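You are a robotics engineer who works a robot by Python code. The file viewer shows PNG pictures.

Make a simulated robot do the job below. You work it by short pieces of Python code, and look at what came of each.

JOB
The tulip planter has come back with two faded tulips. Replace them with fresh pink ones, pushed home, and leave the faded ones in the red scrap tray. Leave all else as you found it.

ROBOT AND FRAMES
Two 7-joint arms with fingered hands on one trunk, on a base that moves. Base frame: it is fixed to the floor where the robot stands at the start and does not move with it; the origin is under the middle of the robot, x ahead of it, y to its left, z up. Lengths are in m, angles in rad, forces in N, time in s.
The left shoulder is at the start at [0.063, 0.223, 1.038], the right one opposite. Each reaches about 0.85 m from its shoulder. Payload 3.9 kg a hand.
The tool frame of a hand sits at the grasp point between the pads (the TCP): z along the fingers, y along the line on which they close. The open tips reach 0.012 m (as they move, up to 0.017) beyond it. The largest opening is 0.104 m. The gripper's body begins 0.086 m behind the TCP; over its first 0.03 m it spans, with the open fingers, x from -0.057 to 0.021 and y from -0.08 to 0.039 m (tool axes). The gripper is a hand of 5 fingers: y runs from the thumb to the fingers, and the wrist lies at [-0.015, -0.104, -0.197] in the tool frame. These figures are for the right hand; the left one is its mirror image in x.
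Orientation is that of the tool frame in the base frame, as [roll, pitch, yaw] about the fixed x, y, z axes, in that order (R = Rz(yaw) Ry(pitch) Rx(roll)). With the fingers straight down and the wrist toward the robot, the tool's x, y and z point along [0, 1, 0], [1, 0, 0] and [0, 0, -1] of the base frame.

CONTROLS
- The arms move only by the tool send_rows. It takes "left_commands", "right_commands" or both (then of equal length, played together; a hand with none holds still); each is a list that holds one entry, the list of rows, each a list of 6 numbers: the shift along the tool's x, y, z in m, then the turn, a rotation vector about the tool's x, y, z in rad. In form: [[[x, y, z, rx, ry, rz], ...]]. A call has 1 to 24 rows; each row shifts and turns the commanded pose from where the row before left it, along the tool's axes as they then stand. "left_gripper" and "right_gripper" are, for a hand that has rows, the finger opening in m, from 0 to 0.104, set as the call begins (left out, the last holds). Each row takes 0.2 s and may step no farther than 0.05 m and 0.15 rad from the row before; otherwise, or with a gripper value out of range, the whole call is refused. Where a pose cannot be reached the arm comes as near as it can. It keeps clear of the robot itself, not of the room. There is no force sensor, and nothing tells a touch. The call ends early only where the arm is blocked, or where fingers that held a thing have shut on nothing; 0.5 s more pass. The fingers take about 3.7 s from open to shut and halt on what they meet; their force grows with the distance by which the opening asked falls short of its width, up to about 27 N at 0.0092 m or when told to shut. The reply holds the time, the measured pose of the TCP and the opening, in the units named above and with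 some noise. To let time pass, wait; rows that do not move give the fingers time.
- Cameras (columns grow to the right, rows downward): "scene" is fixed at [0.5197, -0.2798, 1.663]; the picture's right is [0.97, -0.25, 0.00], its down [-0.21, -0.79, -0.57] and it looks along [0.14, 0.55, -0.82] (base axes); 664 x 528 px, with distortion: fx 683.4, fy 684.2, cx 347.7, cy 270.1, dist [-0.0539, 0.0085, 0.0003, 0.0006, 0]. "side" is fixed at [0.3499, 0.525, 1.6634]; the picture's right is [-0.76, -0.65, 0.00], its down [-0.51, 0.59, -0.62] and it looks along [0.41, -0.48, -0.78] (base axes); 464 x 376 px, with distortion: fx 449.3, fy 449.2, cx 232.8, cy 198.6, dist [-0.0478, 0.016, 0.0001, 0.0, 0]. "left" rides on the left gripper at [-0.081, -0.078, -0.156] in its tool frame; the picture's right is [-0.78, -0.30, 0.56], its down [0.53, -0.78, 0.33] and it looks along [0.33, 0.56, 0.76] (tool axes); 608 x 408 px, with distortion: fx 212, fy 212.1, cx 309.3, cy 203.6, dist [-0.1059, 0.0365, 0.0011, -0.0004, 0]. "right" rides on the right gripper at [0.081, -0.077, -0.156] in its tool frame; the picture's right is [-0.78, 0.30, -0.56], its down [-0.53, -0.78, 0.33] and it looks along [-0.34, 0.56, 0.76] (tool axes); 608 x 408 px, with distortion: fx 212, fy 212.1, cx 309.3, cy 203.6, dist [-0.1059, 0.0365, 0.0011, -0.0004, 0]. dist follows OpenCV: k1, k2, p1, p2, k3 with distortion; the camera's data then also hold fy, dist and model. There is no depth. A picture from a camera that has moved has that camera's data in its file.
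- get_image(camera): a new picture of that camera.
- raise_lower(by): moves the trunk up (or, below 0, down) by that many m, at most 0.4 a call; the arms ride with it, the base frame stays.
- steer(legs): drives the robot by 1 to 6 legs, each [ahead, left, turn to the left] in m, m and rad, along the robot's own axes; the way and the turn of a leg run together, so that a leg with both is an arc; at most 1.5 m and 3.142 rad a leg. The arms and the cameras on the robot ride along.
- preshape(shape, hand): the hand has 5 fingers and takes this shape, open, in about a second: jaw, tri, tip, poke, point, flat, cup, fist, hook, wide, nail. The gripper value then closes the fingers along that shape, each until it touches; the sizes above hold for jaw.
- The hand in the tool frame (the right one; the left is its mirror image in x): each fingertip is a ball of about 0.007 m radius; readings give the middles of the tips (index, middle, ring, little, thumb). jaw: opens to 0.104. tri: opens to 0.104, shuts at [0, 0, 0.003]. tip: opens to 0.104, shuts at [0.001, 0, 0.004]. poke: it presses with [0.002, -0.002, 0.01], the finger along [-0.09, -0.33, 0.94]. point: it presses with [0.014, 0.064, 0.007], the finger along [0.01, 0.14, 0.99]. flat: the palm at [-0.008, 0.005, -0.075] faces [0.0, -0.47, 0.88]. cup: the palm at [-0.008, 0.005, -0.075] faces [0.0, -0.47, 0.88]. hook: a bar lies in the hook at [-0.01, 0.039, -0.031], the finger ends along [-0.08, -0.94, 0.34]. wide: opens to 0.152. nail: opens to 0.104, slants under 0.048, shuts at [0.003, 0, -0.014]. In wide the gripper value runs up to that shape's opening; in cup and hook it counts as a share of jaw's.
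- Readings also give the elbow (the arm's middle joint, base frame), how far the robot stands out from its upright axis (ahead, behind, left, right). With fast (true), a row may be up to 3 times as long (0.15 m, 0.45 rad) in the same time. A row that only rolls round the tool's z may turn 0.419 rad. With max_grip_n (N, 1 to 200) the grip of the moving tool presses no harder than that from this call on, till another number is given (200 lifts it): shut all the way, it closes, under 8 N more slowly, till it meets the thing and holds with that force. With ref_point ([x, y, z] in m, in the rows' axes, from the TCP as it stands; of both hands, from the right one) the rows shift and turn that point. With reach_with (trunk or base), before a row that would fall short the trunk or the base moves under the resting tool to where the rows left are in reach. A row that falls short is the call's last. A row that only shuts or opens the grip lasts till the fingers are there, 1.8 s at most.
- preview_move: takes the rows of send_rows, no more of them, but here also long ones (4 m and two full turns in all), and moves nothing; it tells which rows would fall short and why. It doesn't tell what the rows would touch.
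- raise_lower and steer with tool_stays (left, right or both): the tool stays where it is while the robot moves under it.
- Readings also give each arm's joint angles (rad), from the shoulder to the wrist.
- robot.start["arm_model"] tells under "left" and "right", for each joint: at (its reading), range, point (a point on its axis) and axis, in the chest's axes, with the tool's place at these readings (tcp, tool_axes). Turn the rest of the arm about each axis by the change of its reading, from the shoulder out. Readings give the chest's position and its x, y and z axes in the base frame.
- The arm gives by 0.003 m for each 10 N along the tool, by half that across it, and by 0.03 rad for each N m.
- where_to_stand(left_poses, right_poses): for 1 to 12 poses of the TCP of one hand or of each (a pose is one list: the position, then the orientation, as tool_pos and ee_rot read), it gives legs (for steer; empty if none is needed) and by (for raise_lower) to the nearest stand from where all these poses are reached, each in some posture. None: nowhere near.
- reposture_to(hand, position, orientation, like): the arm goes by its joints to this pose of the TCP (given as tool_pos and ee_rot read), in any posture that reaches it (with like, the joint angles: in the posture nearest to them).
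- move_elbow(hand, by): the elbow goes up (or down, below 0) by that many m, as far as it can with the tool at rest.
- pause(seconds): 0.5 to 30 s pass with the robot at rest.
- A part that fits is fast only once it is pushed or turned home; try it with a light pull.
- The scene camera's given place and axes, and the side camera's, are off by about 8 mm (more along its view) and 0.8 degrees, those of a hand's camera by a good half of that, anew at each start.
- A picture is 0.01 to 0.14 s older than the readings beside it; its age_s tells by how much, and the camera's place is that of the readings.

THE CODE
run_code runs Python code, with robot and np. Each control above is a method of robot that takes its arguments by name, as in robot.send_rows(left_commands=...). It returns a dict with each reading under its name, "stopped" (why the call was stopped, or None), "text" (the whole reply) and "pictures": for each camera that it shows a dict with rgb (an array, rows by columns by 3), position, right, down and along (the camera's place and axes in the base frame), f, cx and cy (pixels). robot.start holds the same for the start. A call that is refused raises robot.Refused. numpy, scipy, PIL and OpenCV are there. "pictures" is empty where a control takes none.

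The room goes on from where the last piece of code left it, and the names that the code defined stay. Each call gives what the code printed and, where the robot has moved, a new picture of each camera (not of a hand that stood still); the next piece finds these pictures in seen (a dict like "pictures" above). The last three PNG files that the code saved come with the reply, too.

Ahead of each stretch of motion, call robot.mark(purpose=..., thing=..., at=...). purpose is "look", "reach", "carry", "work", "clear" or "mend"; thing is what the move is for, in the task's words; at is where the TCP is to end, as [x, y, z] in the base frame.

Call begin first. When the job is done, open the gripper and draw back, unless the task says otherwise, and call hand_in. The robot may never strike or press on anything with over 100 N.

Request:
begin()

```text
The code runs in /workdir/runs/start0.
t: 0.0
left_tool_pos: [0.4299, 0.3191, 1.0887]
left_ee_rot: [-3.14, 0.002, 1.572]
left_grip_width: 0.1036
left_shape: jaw
left_fingertips: [[-0.0063, 0.0576, 0.0034], [0.0115, 0.0586, 0.0041], [0.0282, 0.0601, 0.0003], [0.043, 0.0572, -0.0188], [0.0003, -0.0596, 0.0022]]
left_joint angles: [1.782, 1.075, -0.642, 1.986, 1.445, -2.011, 0.749]
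left_elbow: [0.2294, 0.506, 1.0566]
right_tool_pos: [0.4325, -0.0552, 1.0408]
right_ee_rot: [-3.139, 0.002, 1.571]
right_grip_width: 0.1038
right_shape: jaw
right_fingertips: [[0.0063, 0.0584, 0.0032], [-0.0112, 0.0594, 0.0041], [-0.0278, 0.0583, -0.0004], [-0.0431, 0.0565, -0.019], [0.0003, -0.0589, 0.0015]]
right_joint angles: [1.976, 0.435, -1.086, 2.035, -1.806, 1.993, -1.686]
right_elbow: [0.3577, -0.3448, 1.1109]
trunk travel left (down, up): [-0.163, 0.228]
robot x, y, heading: [-0.005, -0.0004, -0.001]
stands out: [0.509, 0.428, 0.586, 0.416]
chest position: [0.0244, -0.0002, 1.0445]
chest axes: [[0.9826, -0.0002, -0.1859], [0.0, 1.0, -0.0012], [0.1859, 0.0012, 0.9826]]
at 0 s; pictures: scene, right, left, side
```

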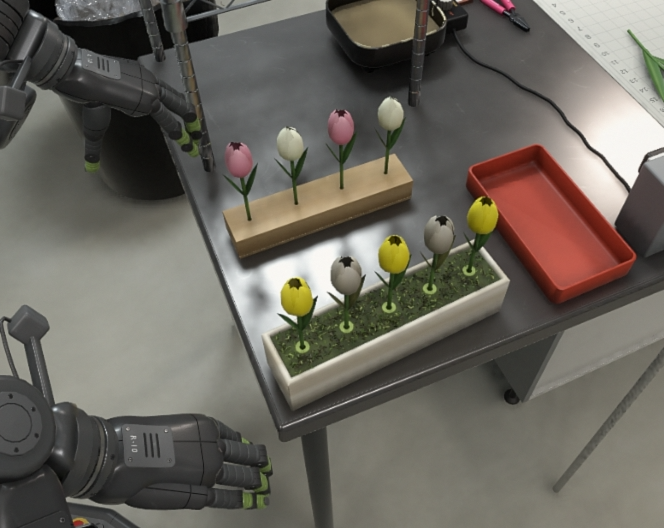

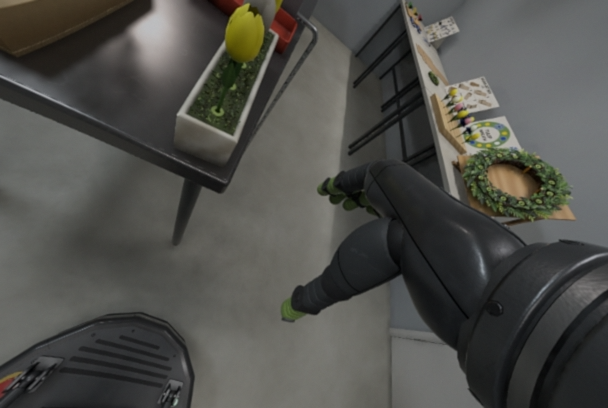

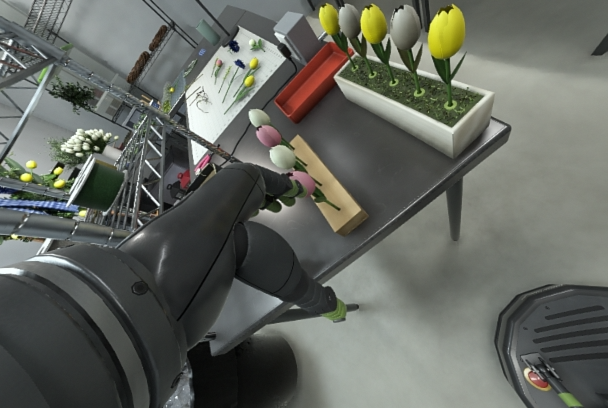

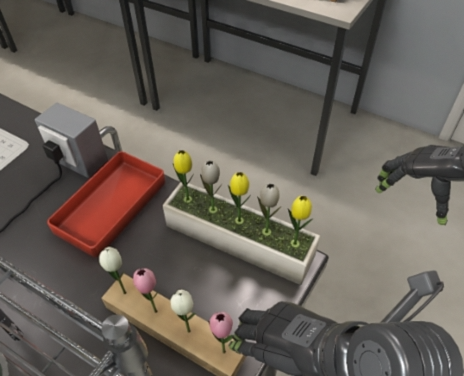

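```python
import numpy as np, cv2, json
from PIL import Image
S=robot.start
print(S.keys())
for k,p in S['pictures'].items():
    print(k,{a:(b if a!='rgb' else b.shape) for a,b in p.items()})
print(json.dumps(S['arm_model'],default=lambda x:np.array(x).tolist()))
def crop(p,x0,y0,x1,y1,s,name):
    im=Image.fromarray(p['rgb'] if isinstance(p,dict) else p).crop((x0,y0,x1,y1)).resize(((x1-x0)*s,(y1-y0)*s),Image.BICUBIC); im.save(name)
P=S['pictures']
crop(P['scene'],250,180,520,420,4,'a.png')
crop(P['scene'],200,80,430,270,5,'b.png')
crop(P['side'],80,130,340,376,4,'c.png')
```

```text
dict_keys(['stopped', 'text', 't', 'left_tool_pos', 'left_ee_rot', 'left_grip_width', 'left_shape', 'left_fingertips', 'left_joint angles', 'left_elbow', 'right_tool_pos', 'right_ee_rot', 'right_grip_width', 'right_shape', 'right_fingertips', 'right_joint angles', 'right_elbow', 'trunk travel left (down, up)', 'robot x, y, heading', 'stands out', 'chest position', 'chest axes', 'pictures', 'arm_model'])
scene {'position': array([ 0.5197, -0.2798,  1.663 ]), 'right': array([ 0.9681, -0.2505,  0.    ]), 'down': array([-0.2053, -0.7936, -0.5728]), 'along': array([ 0.1435,  0.5545, -0.8197]), 'f': 683.4, 'cx': 347.7, 'cy': 270.1, 'fy': 684.2, 'dist': array([-0.0539,  0.0085,  0.0003,  0.0006,  0.    ]), 'model': 'radial', 'age_s': 0.084, 'rgb': (528, 664, 3)}
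right {'position': array([0.3565, 0.0256, 1.196 ]), 'right': array([ 0.2964, -0.7769,  0.5556]), 'down': array([-0.7783, -0.5336, -0.3309]), 'along': array([ 0.5535, -0.3343, -0.7628]), 'f': 212.0, 'cx': 309.3, 'cy': 203.6, 'fy': 212.1, 'dist': array([-0.1059,  0.0365,  0.0011, -0.0004,  0.    ]), 'model': 'radial', 'age_s': 0.034, 'rgb': (408, 608, 3)}
left {'position': array([0.3536, 0.2379, 1.2452]), 'right': array([-0.2981, -0.7769, -0.5546]), 'down': array([-0.7774,  0.5346, -0.3312]), 'along': array([ 0.5538,  0.3325, -0.7634]), 'f': 212.0, 'cx': 309.3, 'cy': 203.6, 'fy': 212.1, 'dist': array([-0.1059,  0.0365,  0.0011, -0.0004,  0.    ]), 'model': 'radial', 'age_s': 0.05, 'rgb': (408, 608, 3)}
side {'position': array([0.3499, 0.525 , 1.6634]), 'right': array([-0.7605, -0.6493,  0.    ]), 'down': array([-0.5069,  0.5938, -0.6249]), 'along': array([ 0.4057, -0.4753, -0.7807]), 'f': 449.3, 'cx': 232.8, 'cy': 198.6, 'fy': 449.2, 'dist': array([-0.0478,  0.016 ,  0.0001,  0.    ,  0.    ]), 'model': 'radial', 'age_s': 0.08, 'rgb': (376, 464, 3)}
{"left": {"at": [1.78181, 1.07565, -0.64298, 1.98636, 1.44443, -2.01149, 0.74892], "range": [[-1.15192, 2.96706], [-0.40143, 2.56563], [-2.56563, 2.56563], [0.03491, 2.51327], [-2.86234, 2.86234], [-2.00713, 2.00713], [-3.00197, 3.00197]], "point": [[0.038, 0.1523, 0.0006], [0.038, 0.2218, 0.0006], [0.0837, 0.3083, 0.0106], [0.197, 0.5043, 0.0517], [0.2209, 0.4584, 0.1359], [0.2476, 0.3316, 0.2955], [0.2883, 0.3317, 0.2586]], "axis": [[0.0002, -1.0, -0.0012], [-0.2111, -0.0012, 0.9775], [-0.4642, -0.8799, -0.1013], [0.815, -0.3796, -0.4379], [-0.1299, 0.6168, -0.7763], [-0.4575, -0.7319, -0.505], [-0.7403, -0.0012, 0.6723]], "slides": [false, false, false, false, false, false, false], "tcp": [0.387, 0.3169, 0.1212], "tool_axes":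 [[-0.0003, 1.0, 0.0014], [0.9824, 0.0001, 0.1866], [0.1866, 0.0014, -0.9824]]}, "right": {"at": [1.97571, 0.43511, -1.08612, 2.03593, -1.80729, 1.99282, -1.68564], "range": [[-1.15192, 2.96706], [-0.40143, 2.56563], [-2.56563, 2.56563], [0.03491, 2.51327], [-2.86234, 2.86234], [-2.00713, 2.00713], [-3.00197, 3.00197]], "point": [[0.0381, -0.1548, 0.0002], [0.0381, -0.2243, 0.0001], [0.12, -0.2657, 0.0353], [0.3142, -0.3464, 0.129], [0.308, -0.2591, 0.1749], [0.2602, -0.0729, 0.2478], [0.3009, -0.0728, 0.2108]], "axis": [[0.0002, -1.0, -0.0012], [0.3956, 0.0012, -0.9184], [0.8329, -0.4217, 0.3582], [-0.5303, -0.4235, 0.7344], [-0.2323, 0.9057, 0.3545], [-0.6684, 0.1161, -0.7346], [0.7397, 0.0009, -0.6729]], "slides": [false, false, false, false, false, false, false], "tcp": [0.3995, -0.0576, 0.0734], "tool_axes": [[0.0004, 1.0, 0.0017], [0.9826, -0.0007, 0.1858], [0.1858, 0.0016, -0.9826]]}}
at 0 s; pictures: a.png, b.png, c.png
```

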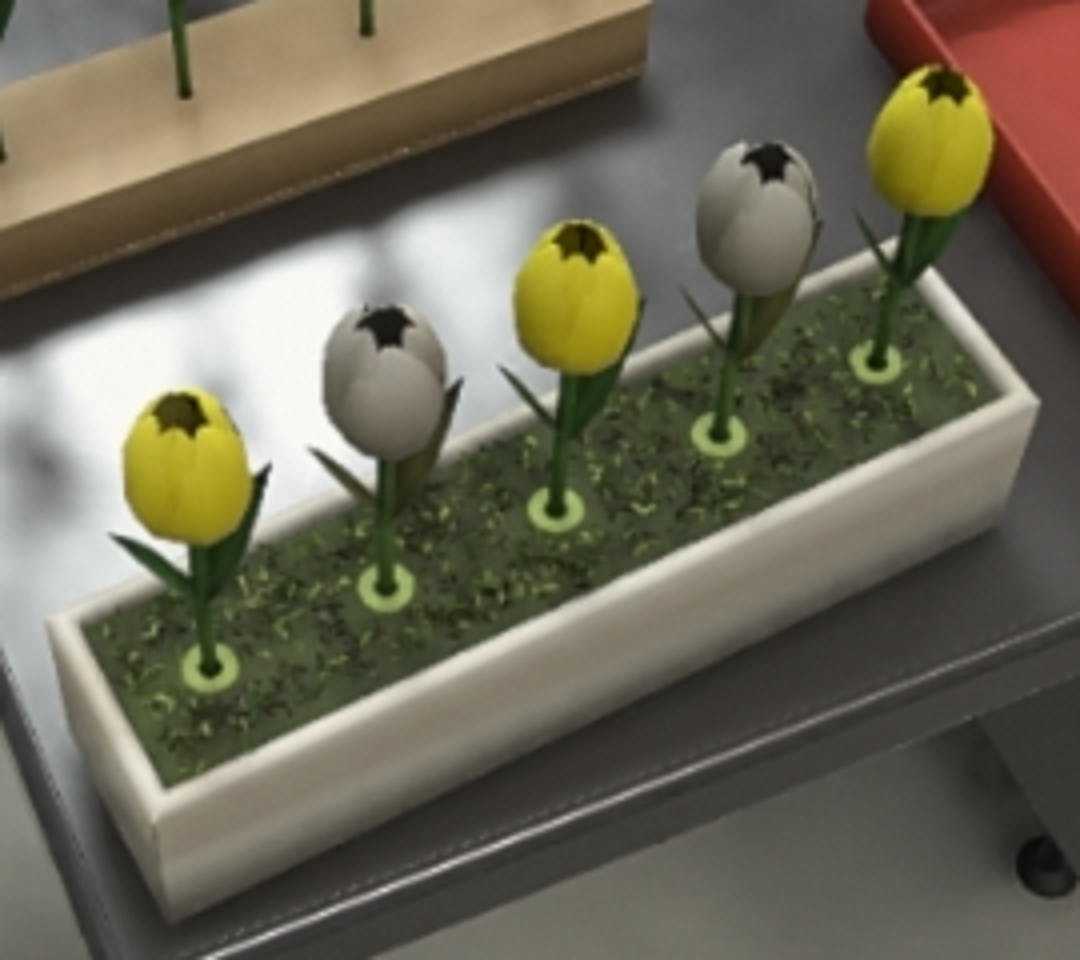

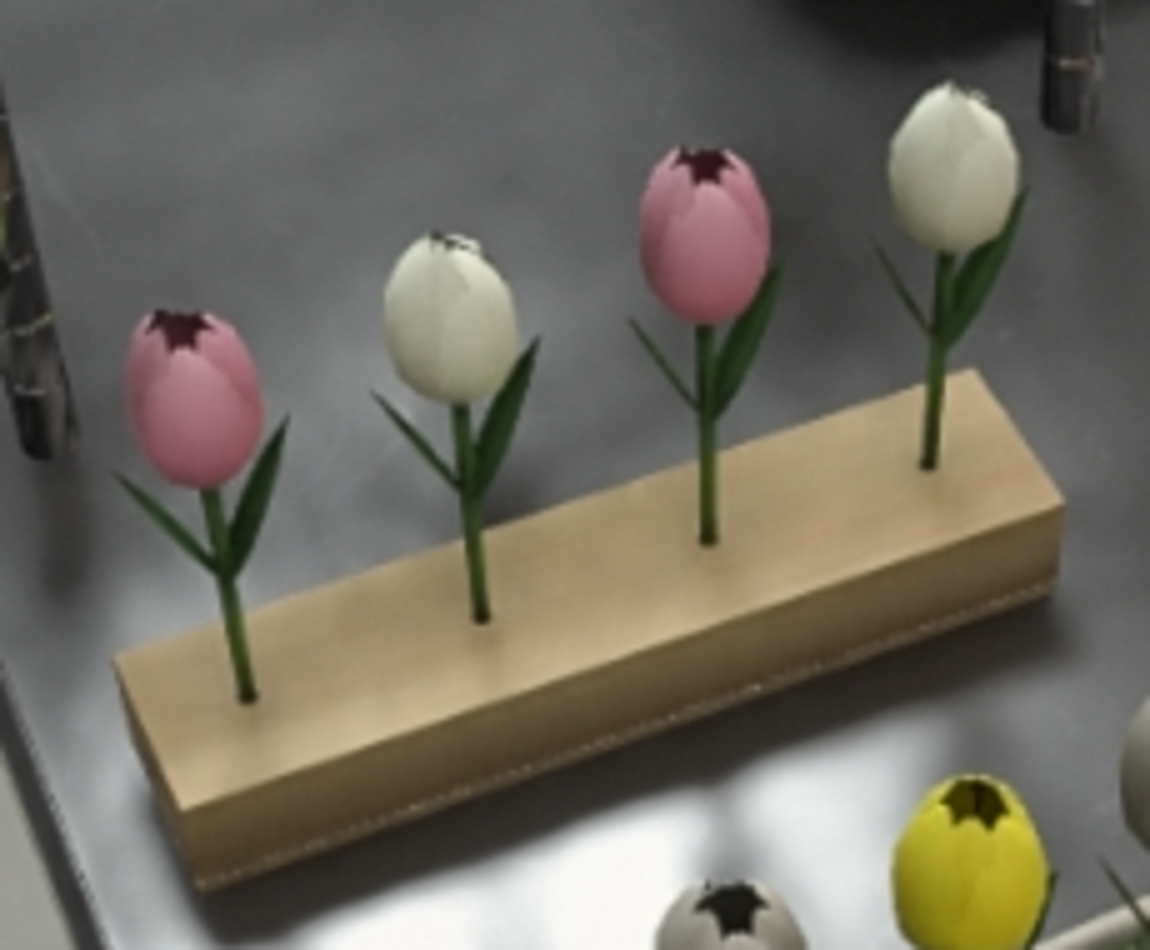

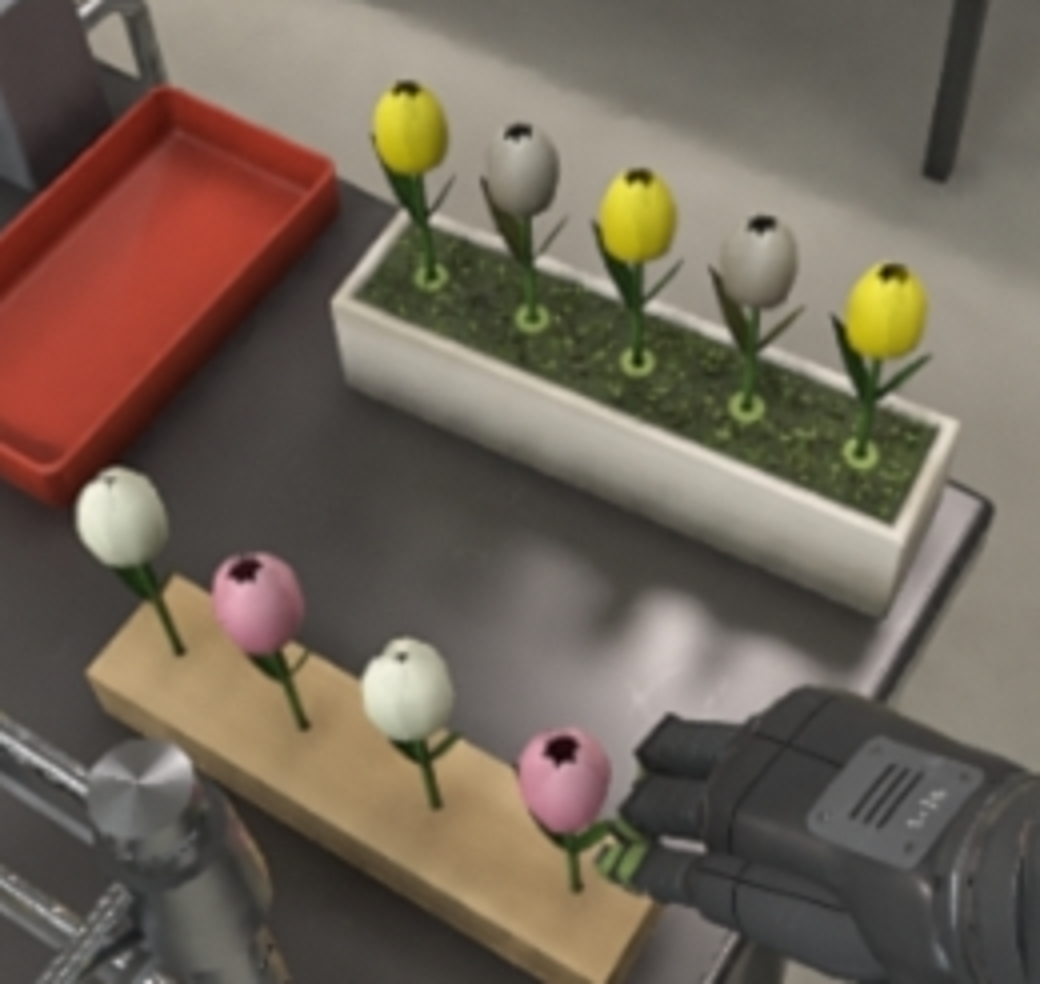

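```python
crop(P['left'],300,0,520,170,5,'a.png')
crop(P['left'],230,90,390,250,6,'b.png')
crop(P['right'],150,0,330,200,5,'c.png')
```

```text
at 0 s; pictures: a.png, b.png, c.png
```

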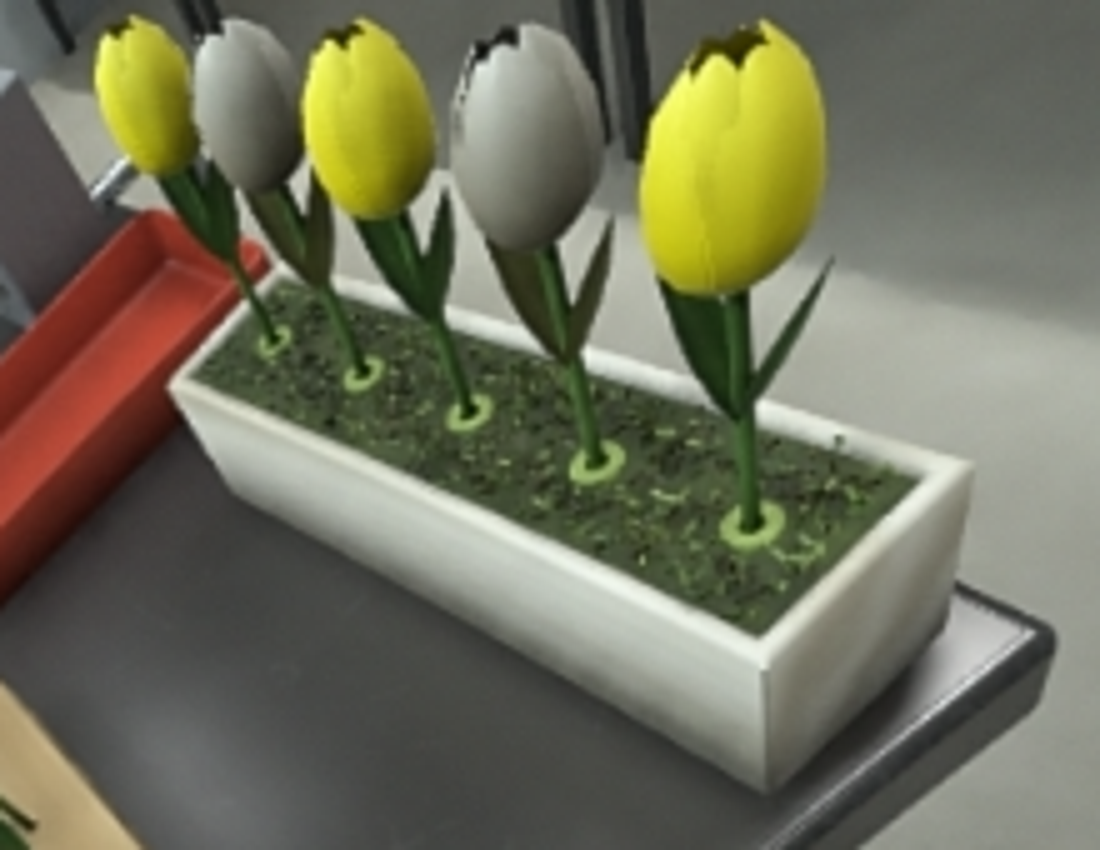

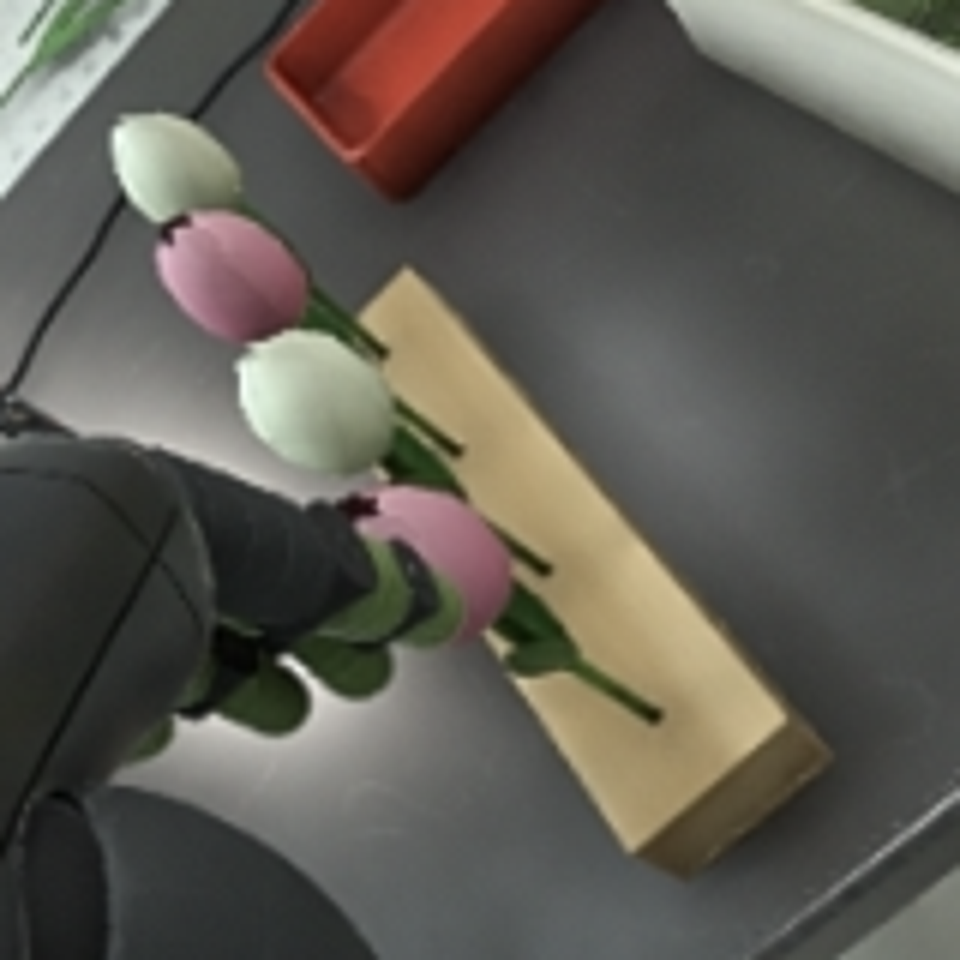

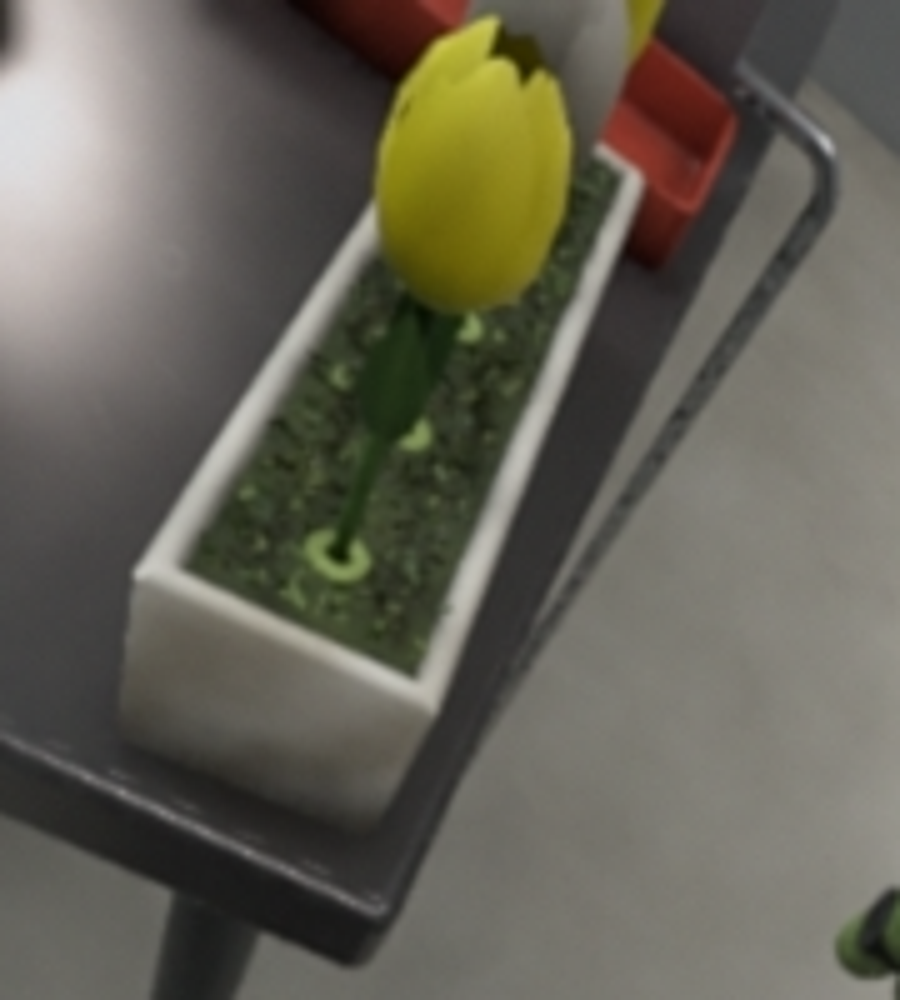

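```python
from scipy.spatial.transform import Rotation as Rot
from scipy.optimize import least_squares
np.set_printoptions(precision=4,suppress=True,linewidth=160)
def camR(p):
    R=np.array([p['right'],p['down'],p['along']]).T
    u,_,vt=np.linalg.svd(R); return u@vt
def proj(p,X,d=None):
    R=camR(p); c=np.array(p['position'],float)
    if d is not None:
        c=c+R@d[:3]; R=R@Rot.from_rotvec(d[3:6]).as_matrix()
    X=np.atleast_2d(X); q=(X-c)@R
    x=q[:,0]/q[:,2]; y=q[:,1]/q[:,2]; k1,k2,p1,p2,k3=p['dist']; r2=x*x+y*y
    f=1+k1*r2+k2*r2*r2+k3*r2**3
    xd=x*f+2*p1*x*y+p2*(r2+2*x*x); yd=y*f+p1*(r2+2*y*y)+2*p2*x*y
    return np.c_[p['f']*xd+p['cx'],p['fy']*yd+p['cy']]
def ray(p,uv,d=None):
    R=camR(p); c=np.array(p['position'],float)
    if d is not None:
        c=c+R@d[:3]; R=R@Rot.from_rotvec(d[3:6]).as_matrix()
    K=np.array([[p['f'],0,p['cx']],[0,p['fy'],p['cy']],[0,0,1.]])
    n=cv2.undistortPointsIter(np.array([[uv]],float),K,np.array(p['dist'],float),None,None,(3,100,1e-9))[0,0]
    v=R@np.array([n[0],n[1],1]); return c,v/np.linalg.norm(v)
def tri(rs):
    A=np.zeros((3,3));b=np.zeros(3)
    for c,v in rs:
        M=np.eye(3)-np.outer(v,v);A+=M;b+=M@c
    X=np.linalg.solve(A,b)
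    return X,[np.linalg.norm(np.cross(X-c,v)) for c,v in rs]
def onz(p,uv,z,d=None):
    c,v=ray(p,uv,d); return c+v*(z-c[2])/v[2]
def U(x0,y0,s,dd): return {k:(x0+(u+.5)/s-.5,y0+(v+.5)/s-.5) for k,(u,v) in dd.items()}
obs={}
obs['scene']={**U(250,180,4,dict(s1=(210,668),s2=(386,588),s3=(556,510),s4=(719,436),s5=(876,363),t1=(179,411),t2=(385,324),t3=(578,240),t4=(769,160),t5=(944,84),h1=(187,468),h2=(384,381),h3=(576,297),h4=(757,219),h5=(931,141),cnl=(48,620),cnr=(158,815),cfr=(1038,400))),
 **U(200,80,5,dict(r1=(248,698),r2=(481,620),r3=(709,542),r4=(929,467),p1=(180,328),p3=(703,163),g1=(194,399),g2=(451,319),g3=(705,235),g4=(954,168),knl=(113,660),knr=(184,810),kfr=(1064,500),kfl=(974,369)))}
obs['side']=U(80,130,4,dict(s1=(860,455),s2=(746,407),s3=(637,362),s4=(532,319),s5=(430,277),t1=(893,272),t2=(763,223),t3=(640,177),t4=(518,131),t5=(406,89),h1=(887,311),h2=(759,262),h3=(638,216),h4=(522,170),h5=(410,128),cnl=(897,535),cnr=(958,425),cfl=(333,298),r1=(577,889),r2=(436,806),r3=(305,728),r4=(180,654),p1=(562,748),p3=(245,570),g1=(564,780),g2=(408,689),g3=(258,603),g4=(122,517),kfr=(175,574),kfl=(88,673)))
obs['left']={**U(300,0,5,dict(s1=(752,524),s2=(597,463),s3=(469,413),s4=(364,374),s5=(275,342),cnl=(765,660),cnr=(974,465),cfl=(168,385),t1=(728,47),t2=(495,43),t3=(342,35),t5=(118,27))),
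 **U(230,90,6,dict(r1=(657,717),r2=(547,570),r3=(460,451),r4=(385,354),knl=(632,853),knr=(790,712),kfr=(408,266)))}
obs['right']=U(150,0,5,dict(s1=(338,556),cnl=(135,575),cnr=(435,712),cfr=(643,175)))
names=sorted({k for o in obs.values() for k in o})
X0={}
for n in names:
    X0[n],e=tri([ray(P[c],obs[c][n]) for c in obs if n in obs[c]]); print(n,X0[n],np.array(e))
cams=list(obs)
def res(x):
    r=[]
    for i,c in enumerate(cams):
        d=x[6*i:6*i+6]; k=1 if c in('scene','side') else .55
        r+=list(d/np.array([.005,.005,.008,.008,.008,.008])/k)
        for n,uv in obs[c].items():
            j=names.index(n); r+=list((proj(P[c],x[24+3*j:27+3*j],d)[0]-uv)/(.35 if n[0] in 'srhg' else .7))
    return np.array(r)
sol=least_squares(res,np.r_[np.zeros(24),np.concatenate([X0[n] for n in names])])
D={c:sol.x[6*i:6*i+6] for i,c in enumerate(cams)}; print(D, sol.cost)
X={n:sol.x[24+3*j:27+3*j] for j,n in enumerate(names)}
for n in names: print(n,X[n])
crop(P['scene'],200,400,300,528,8,'a.png')
crop(P['scene'],60,70,230,190,6,'b.png')
crop(P['side'],360,130,464,240,8,'c.png')
```

```text
cfl [0.8128 0.1966 0.9597] [0.001 0.001]
cfr [0.8301 0.1247 0.9669] [0.0023 0.0023]
cnl [0.5215 0.1267 0.9635] [0.0023 0.0025 0.0012 0.0031]
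cnr [0.5376 0.0568 0.9627] [0.004  0.0058 0.0008 0.006 ]
g1 [0.536  0.3368 1.0427] [0.0021 0.0021]
g2 [0.6042 0.3479 1.0427] [0.002 0.002]
g3 [0.6738 0.3601 1.0435] [0.0024 0.0024]
g4 [0.7442 0.3692 1.0427] [0.0021 0.0021]
h1 [0.5619 0.1027 1.0683] [0.0022 0.0022]
h2 [0.6184 0.1164 1.0683] [0.0017 0.0017]
h3 [0.675  0.1299 1.0681] [0.0022 0.0022]
h4 [0.7312 0.1428 1.0684] [0.0019 0.0019]
h5 [0.7876 0.1568 1.0684] [0.0021 0.0021]
kfl [0.7659 0.4034 0.9283] [0.0029 0.0029]
kfr [0.7748 0.3424 0.9296] [0.0045 0.004  0.004 ]
knl [0.5022 0.3492 0.9355] [0.0022 0.0022]
knr [0.5128 0.2911 0.9374] [0.0023 0.0023]
p1 [0.5363 0.3361 1.0684] [0.0015 0.0015]
p3 [0.6741 0.3604 1.0684] [0.0016 0.0016]
r1 [0.5359 0.3311 0.928 ] [0.0034 0.0042 0.0049]
r2 [0.6048 0.3431 0.9279] [0.0028 0.0039 0.0046]
r3 [0.6735 0.3548 0.9276] [0.0035 0.004  0.0047]
r4 [0.7426 0.3671 0.9275] [0.0035 0.0039 0.0043]
s1 [0.5629 0.1001 0.9616] [0.0028 0.0053 0.0005 0.0053]
s2 [0.6179 0.1151 0.9613] [0.0026 0.0028 0.0021]
s3 [0.6742 0.1283 0.961 ] [0.0028 0.0028 0.0022]
s4 [0.7304 0.1414 0.9602] [0.003  0.0026 0.0025]
s5 [0.787  0.1548 0.9598] [0.0031 0.0023 0.0028]
t1 [0.5616 0.1022 1.0943] [0.0025 0.0013 0.0017]
t2 [0.6184 0.1157 1.0938] [0.0023 0.0016 0.0011]
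t3 [0.6738 0.1281 1.0933] [0.0033 0.0015 0.0028]
t4 [0.7319 0.1432 1.0934] [0.0018 0.0018]
t5 [0.7869 0.1545 1.0927] [0.0033 0.0017 0.0033]
{'scene': array([ 0.0022,  0.0018, -0.0042, -0.0046, -0.0006,  0.    ]), 'side': array([ 0.0031, -0.0026,  0.005 ,  0.0055, -0.0024,  0.0012]), 'left': array([-0.0015,  0.0002, -0.0045,  0.0018,  0.002 , -0.0008]), 'right': array([-0.0023, -0.0004,  0.0035, -0.0007, -0.0015, -0.0003])} 18.622995149920115
cfl [0.8146 0.1929 0.9636]
cfr [0.834  0.1245 0.9597]
cnl [0.5218 0.1229 0.9638]
cnr [0.5387 0.0526 0.9631]
g1 [0.538  0.3297 1.0436]
g2 [0.606  0.3407 1.0436]
g3 [0.6755 0.3529 1.0445]
g4 [0.7457 0.362  1.0437]
h1 [0.564  0.0962 1.0696]
h2 [0.6202 0.1098 1.0696]
h3 [0.6769 0.1233 1.0695]
h4 [0.7329 0.1362 1.0697]
h5 [0.7893 0.1501 1.0698]
kfl [0.7677 0.3957 0.9295]
kfr [0.7766 0.3375 0.931 ]
knl [0.5033 0.3499 0.9286]
knr [0.514  0.2903 0.9316]
p1 [0.5381 0.329  1.0691]
p3 [0.6757 0.3533 1.0692]
r1 [0.5374 0.3264 0.9286]
r2 [0.6062 0.3383 0.9286]
r3 [0.675  0.35   0.9286]
r4 [0.7441 0.3622 0.9286]
s1 [0.564  0.0961 0.9616]
s2 [0.6203 0.1094 0.9612]
s3 [0.6767 0.1228 0.9614]
s4 [0.733 0.136 0.961]
s5 [0.7894 0.1495 0.961 ]
t1 [0.5637 0.0967 1.0952]
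t2 [0.6208 0.1106 1.0948]
t3 [0.676  0.1232 1.0949]
t4 [0.7336 0.1366 1.0948]
t5 [0.7887 0.1498 1.0948]
at 0 s; pictures: a.png, b.png, c.png
```

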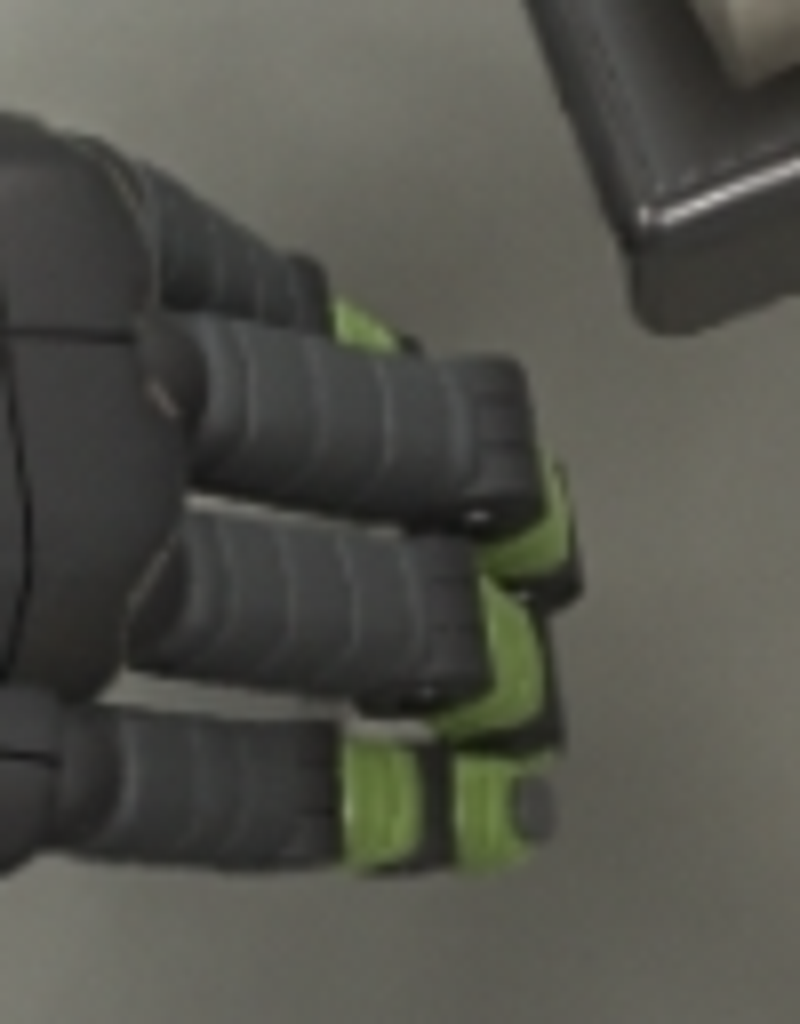

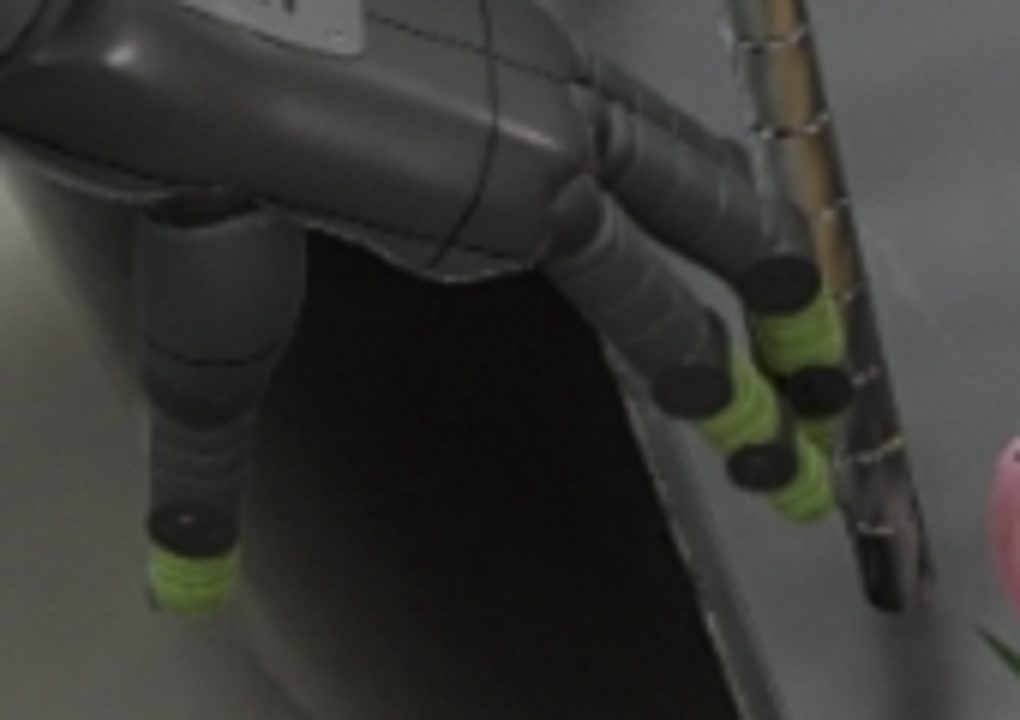

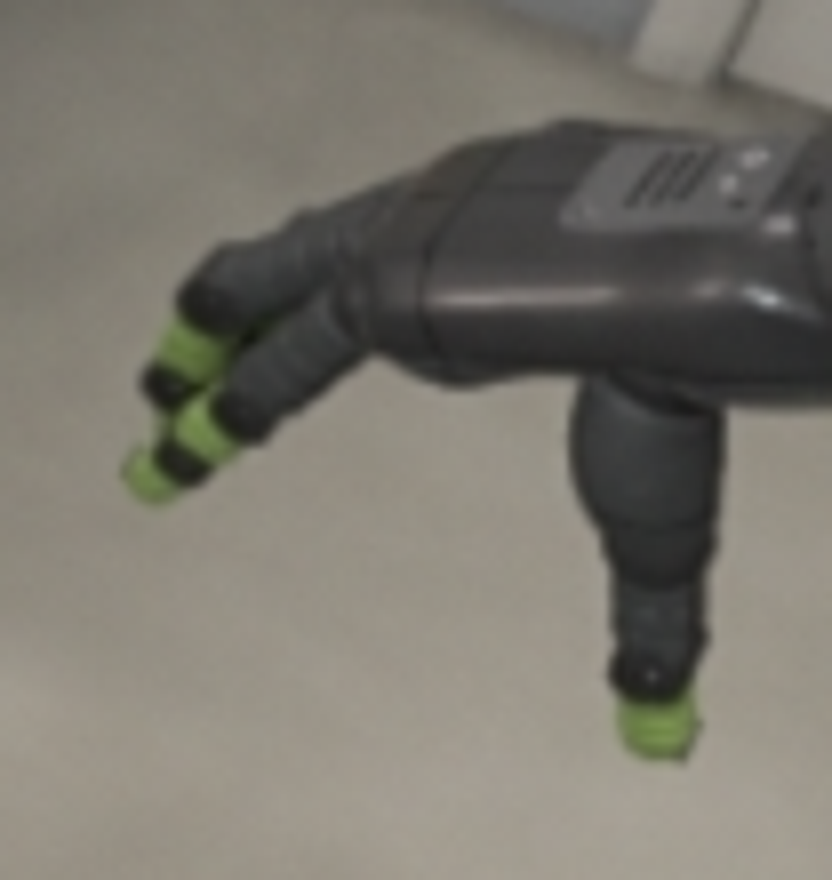

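```python
from PIL import ImageDraw
def Rm(rpy): return Rot.from_euler('xyz',rpy).as_matrix()
def tips(r,h): return np.array(r[h+'_tool_pos'])+np.array(r[h+'_fingertips'])@Rm(r[h+'_ee_rot']).T
def cropim(p,x0,y0,x1,y1,s,pts=None,d=None,rad=None):
    im=Image.fromarray(p['rgb']).crop((x0,y0,x1,y1)).resize(((x1-x0)*s,(y1-y0)*s),Image.BICUBIC)
    if pts is not None:
        dr=ImageDraw.Draw(im); pts=np.atleast_2d(pts)
        for Xp,(u,v) in zip(pts,proj(p,pts,d)):
            a=(u-x0+.5)*s-.5;b=(v-y0+.5)*s-.5
            dr.ellipse([a-2,b-2,a+2,b+2],fill=(255,0,0))
            if rad:
                r=rad*p['f']/((Xp-p['position'])@p['along'])*s; dr.ellipse([a-r,b-r,a+r,b+r],outline=(0,255,255))
    return im
def sheet(ims,name,cols=None):
    cols=cols or len(ims); w=max(i.width for i in ims);h=max(i.height for i in ims)
    o=Image.new('RGB',(w*cols,h*((len(ims)+cols-1)//cols)))
    for k,i in enumerate(ims): o.paste(i,(w*(k%cols),h*(k//cols)))
    o.save(name)
def around(p,Xp,half,s,d=None,pts=None,rad=None):
    u,v=np.round(proj(p,Xp,d)[0]).astype(int); print('crop origin',u-half,v-half,s)
    return cropim(p,u-half,v-half,u+half,v+half,s,pts,d,rad)
TL=tips(S,'left');TR=tips(S,'right')
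ims=[]
for c,T,i in [('scene',TL,0),('scene',TL,4),('scene',TR,3),('side',TR,0),('side',TR,4),('side',TL,3),('left',TL,0),('left',TL,4),('right',TR,0),('right',TR,4)]:
    ims.append(around(P[c],T[i],16,10,D[c],T,.007))
sheet(ims,'a.png',4)
crop(P['scene'],440,120,664,320,5,'b.png')
crop(P['side'],20,90,200,270,6,'c.png')
```

```text
crop origin 178 137 10
crop origin 77 151 10
crop origin 244 486 10
crop origin 362 175 10
crop origin 424 206 10
crop origin 217 332 10
crop origin 285 177 10
crop origin 320 294 10
crop origin 305 176 10
crop origin 271 298 10
at 0 s; pictures: a.png, b.png, c.png
```

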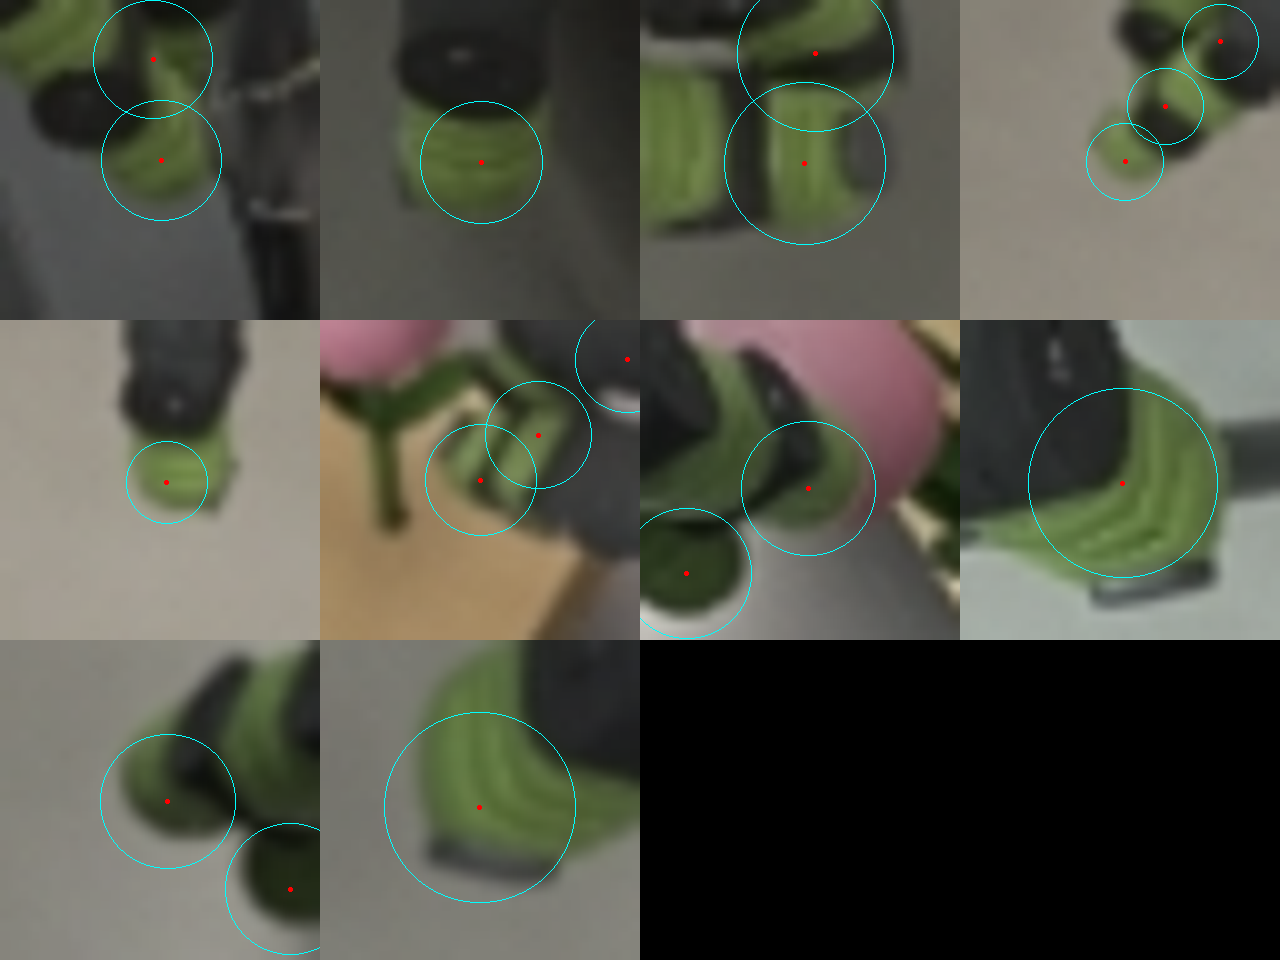

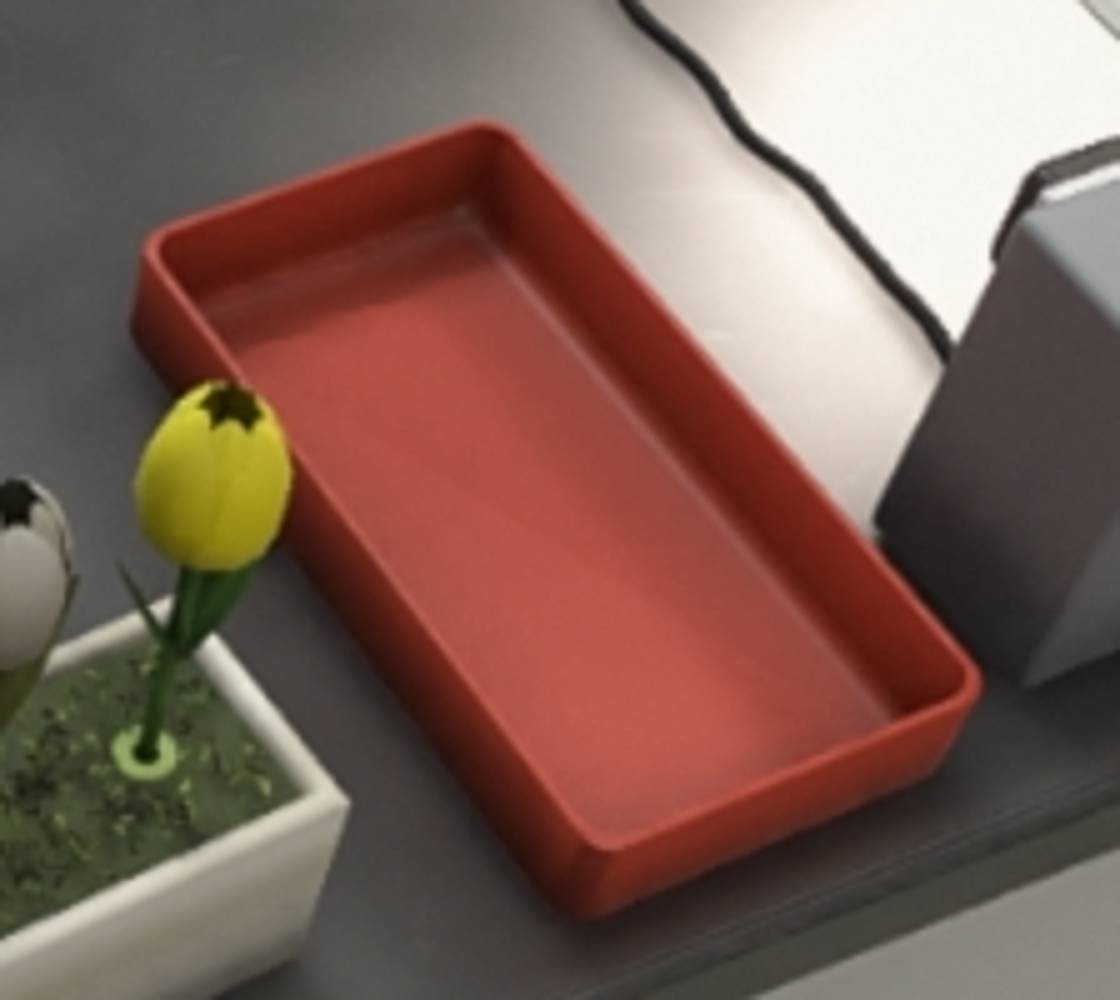

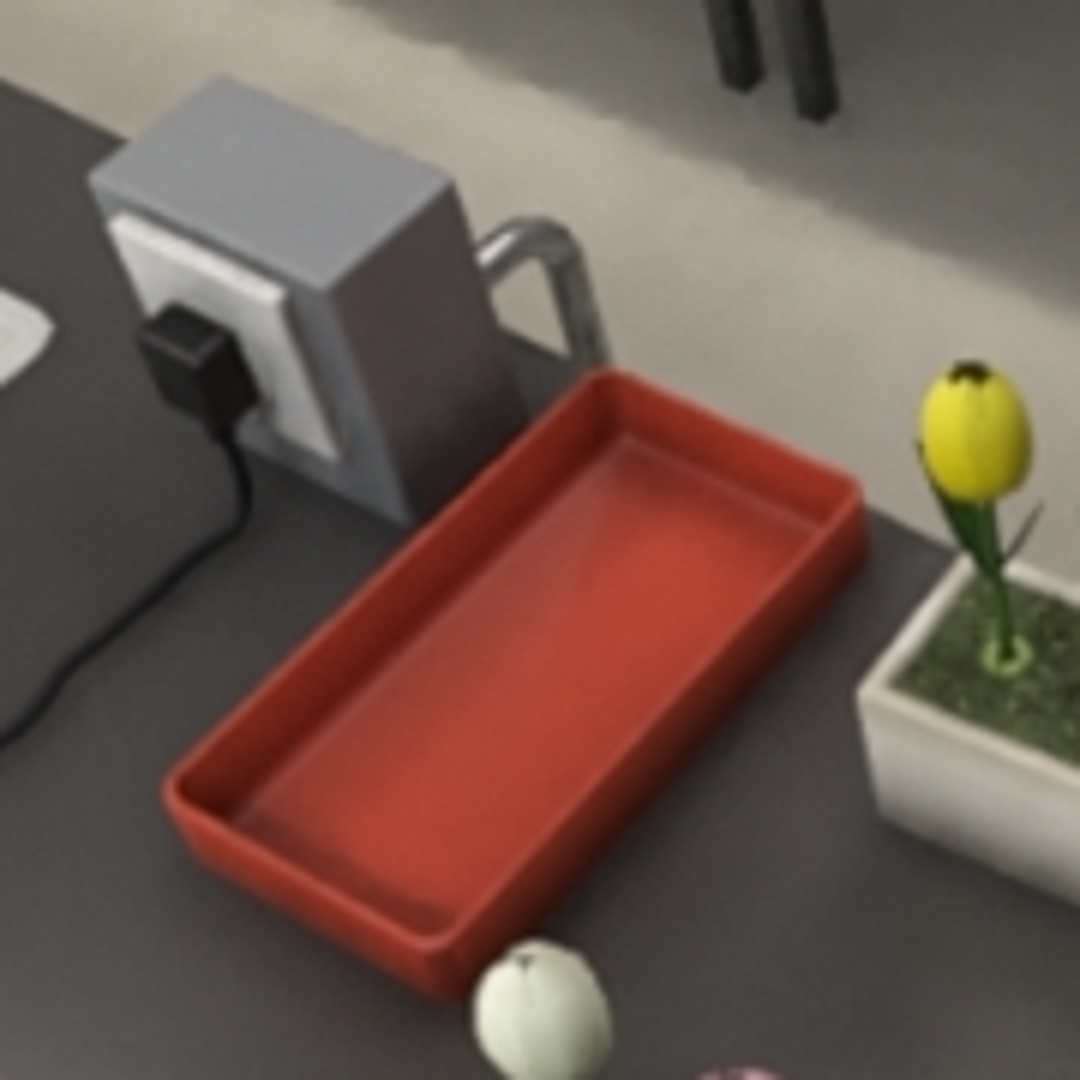

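```python
def T2(**kw):
    return tri([ray(P[c],uv,D[c]) for c,uv in kw.items()])
a=U(440,120,5,dict(nl=(148,240),fl=(495,122),fr=(978,685),nr=(600,848),b1=(875,530),b2=(1028,215),nrb=(585,920)))
b=U(20,90,6,dict(nl=(435,948),fl=(166,792),fr=(605,368),nr=(862,487),b1=(412,525),b2=(330,290),nrb=(868,555)))
for k in a: print(k,T2(scene=a[k],side=b[k]))
print('planter bottom nl',T2(side=U(80,130,4,{0:(882,618)})[0],left=U(300,0,5,{0:(767,795)})[0]))
print('table corner',T2(scene=(281,428),side=(327,256),left=(508,126),right=(225,183)))
for uv in [(281,428),(664,272),(140,60),(209,168),(414,104),(160,58)]: print(uv,onz(P['scene'],uv,.897,D['scene']))
# pole top
c,v=ray(P['side'],(115,326),D['side'])
for z in [1.2,1.3,1.35,1.4,1.45]: print(c+v*(z-c[2])/v[2])
print('leg',T2(left=(455,240),right=(176,244)))
crop(P['left'],0,0,304,300,4,'a.png')
crop(P['scene'],100,0,480,180,3,'b.png')
crop(P['side'],0,256,200,376,5,'c.png')
```

```text
nl (array([0.8649, 0.3397, 0.9308]), [np.float64(0.0004119429086884221), np.float64(0.00041194290868870837)])
fl (array([0.9843, 0.36  , 0.9304]), [np.float64(0.00010460361764886719), np.float64(0.00010460361764880051)])
fr (array([1.0236, 0.132 , 0.9326]), [np.float64(0.0003652733694409433), np.float64(0.00036527336944107576)])
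nr (array([0.9042, 0.1105, 0.9314]), [np.float64(1.0066323726527485e-06), np.float64(1.0066323725560334e-06)])
b1 (array([1.0513, 0.2143, 0.8912]), [np.float64(0.0011772068393388392), np.float64(0.0011772068393385406)])
b2 (array([1.0482, 0.215 , 1.0199]), [np.float64(0.0018593634930507705), np.float64(0.0018593634930507237)])
nrb (array([0.9094, 0.111 , 0.8916]), [np.float64(0.0017692304743648255), np.float64(0.0017692304743646538)])
planter bottom nl (array([0.5221, 0.1235, 0.8912]), [np.float64(0.0003840289470374802), np.float64(0.00038402894703752155)])
table corner (array([0.5196, 0.0355, 0.8891]), [np.float64(0.0013882631428871327), np.float64(0.0014863042778112563), np.float64(0.0010667569137808482), np.float64(0.0017038104347460302)])
(281, 428) [0.5204 0.031  0.897 ]
(664, 272) [1.075  0.1185 0.897 ]
(140, 60) [0.4119 0.7574 0.897 ]
(209, 168) [0.4954 0.4679 0.897 ]
(414, 104) [0.8428 0.5259 0.897 ]
(160, 58) [0.4467 0.7535 0.897 ]
[0.5762 0.4532 1.2   ]
[0.5273 0.4675 1.3   ]
[0.5029 0.4746 1.35  ]
[0.4785 0.4818 1.4   ]
[0.4541 0.4889 1.45  ]
leg (array([ 0.5606,  0.0974, -0.0132]), [np.float64(0.0030152927258005704), np.float64(0.0030152927258004472)])
at 0 s; pictures: a.png, b.png, c.png
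```

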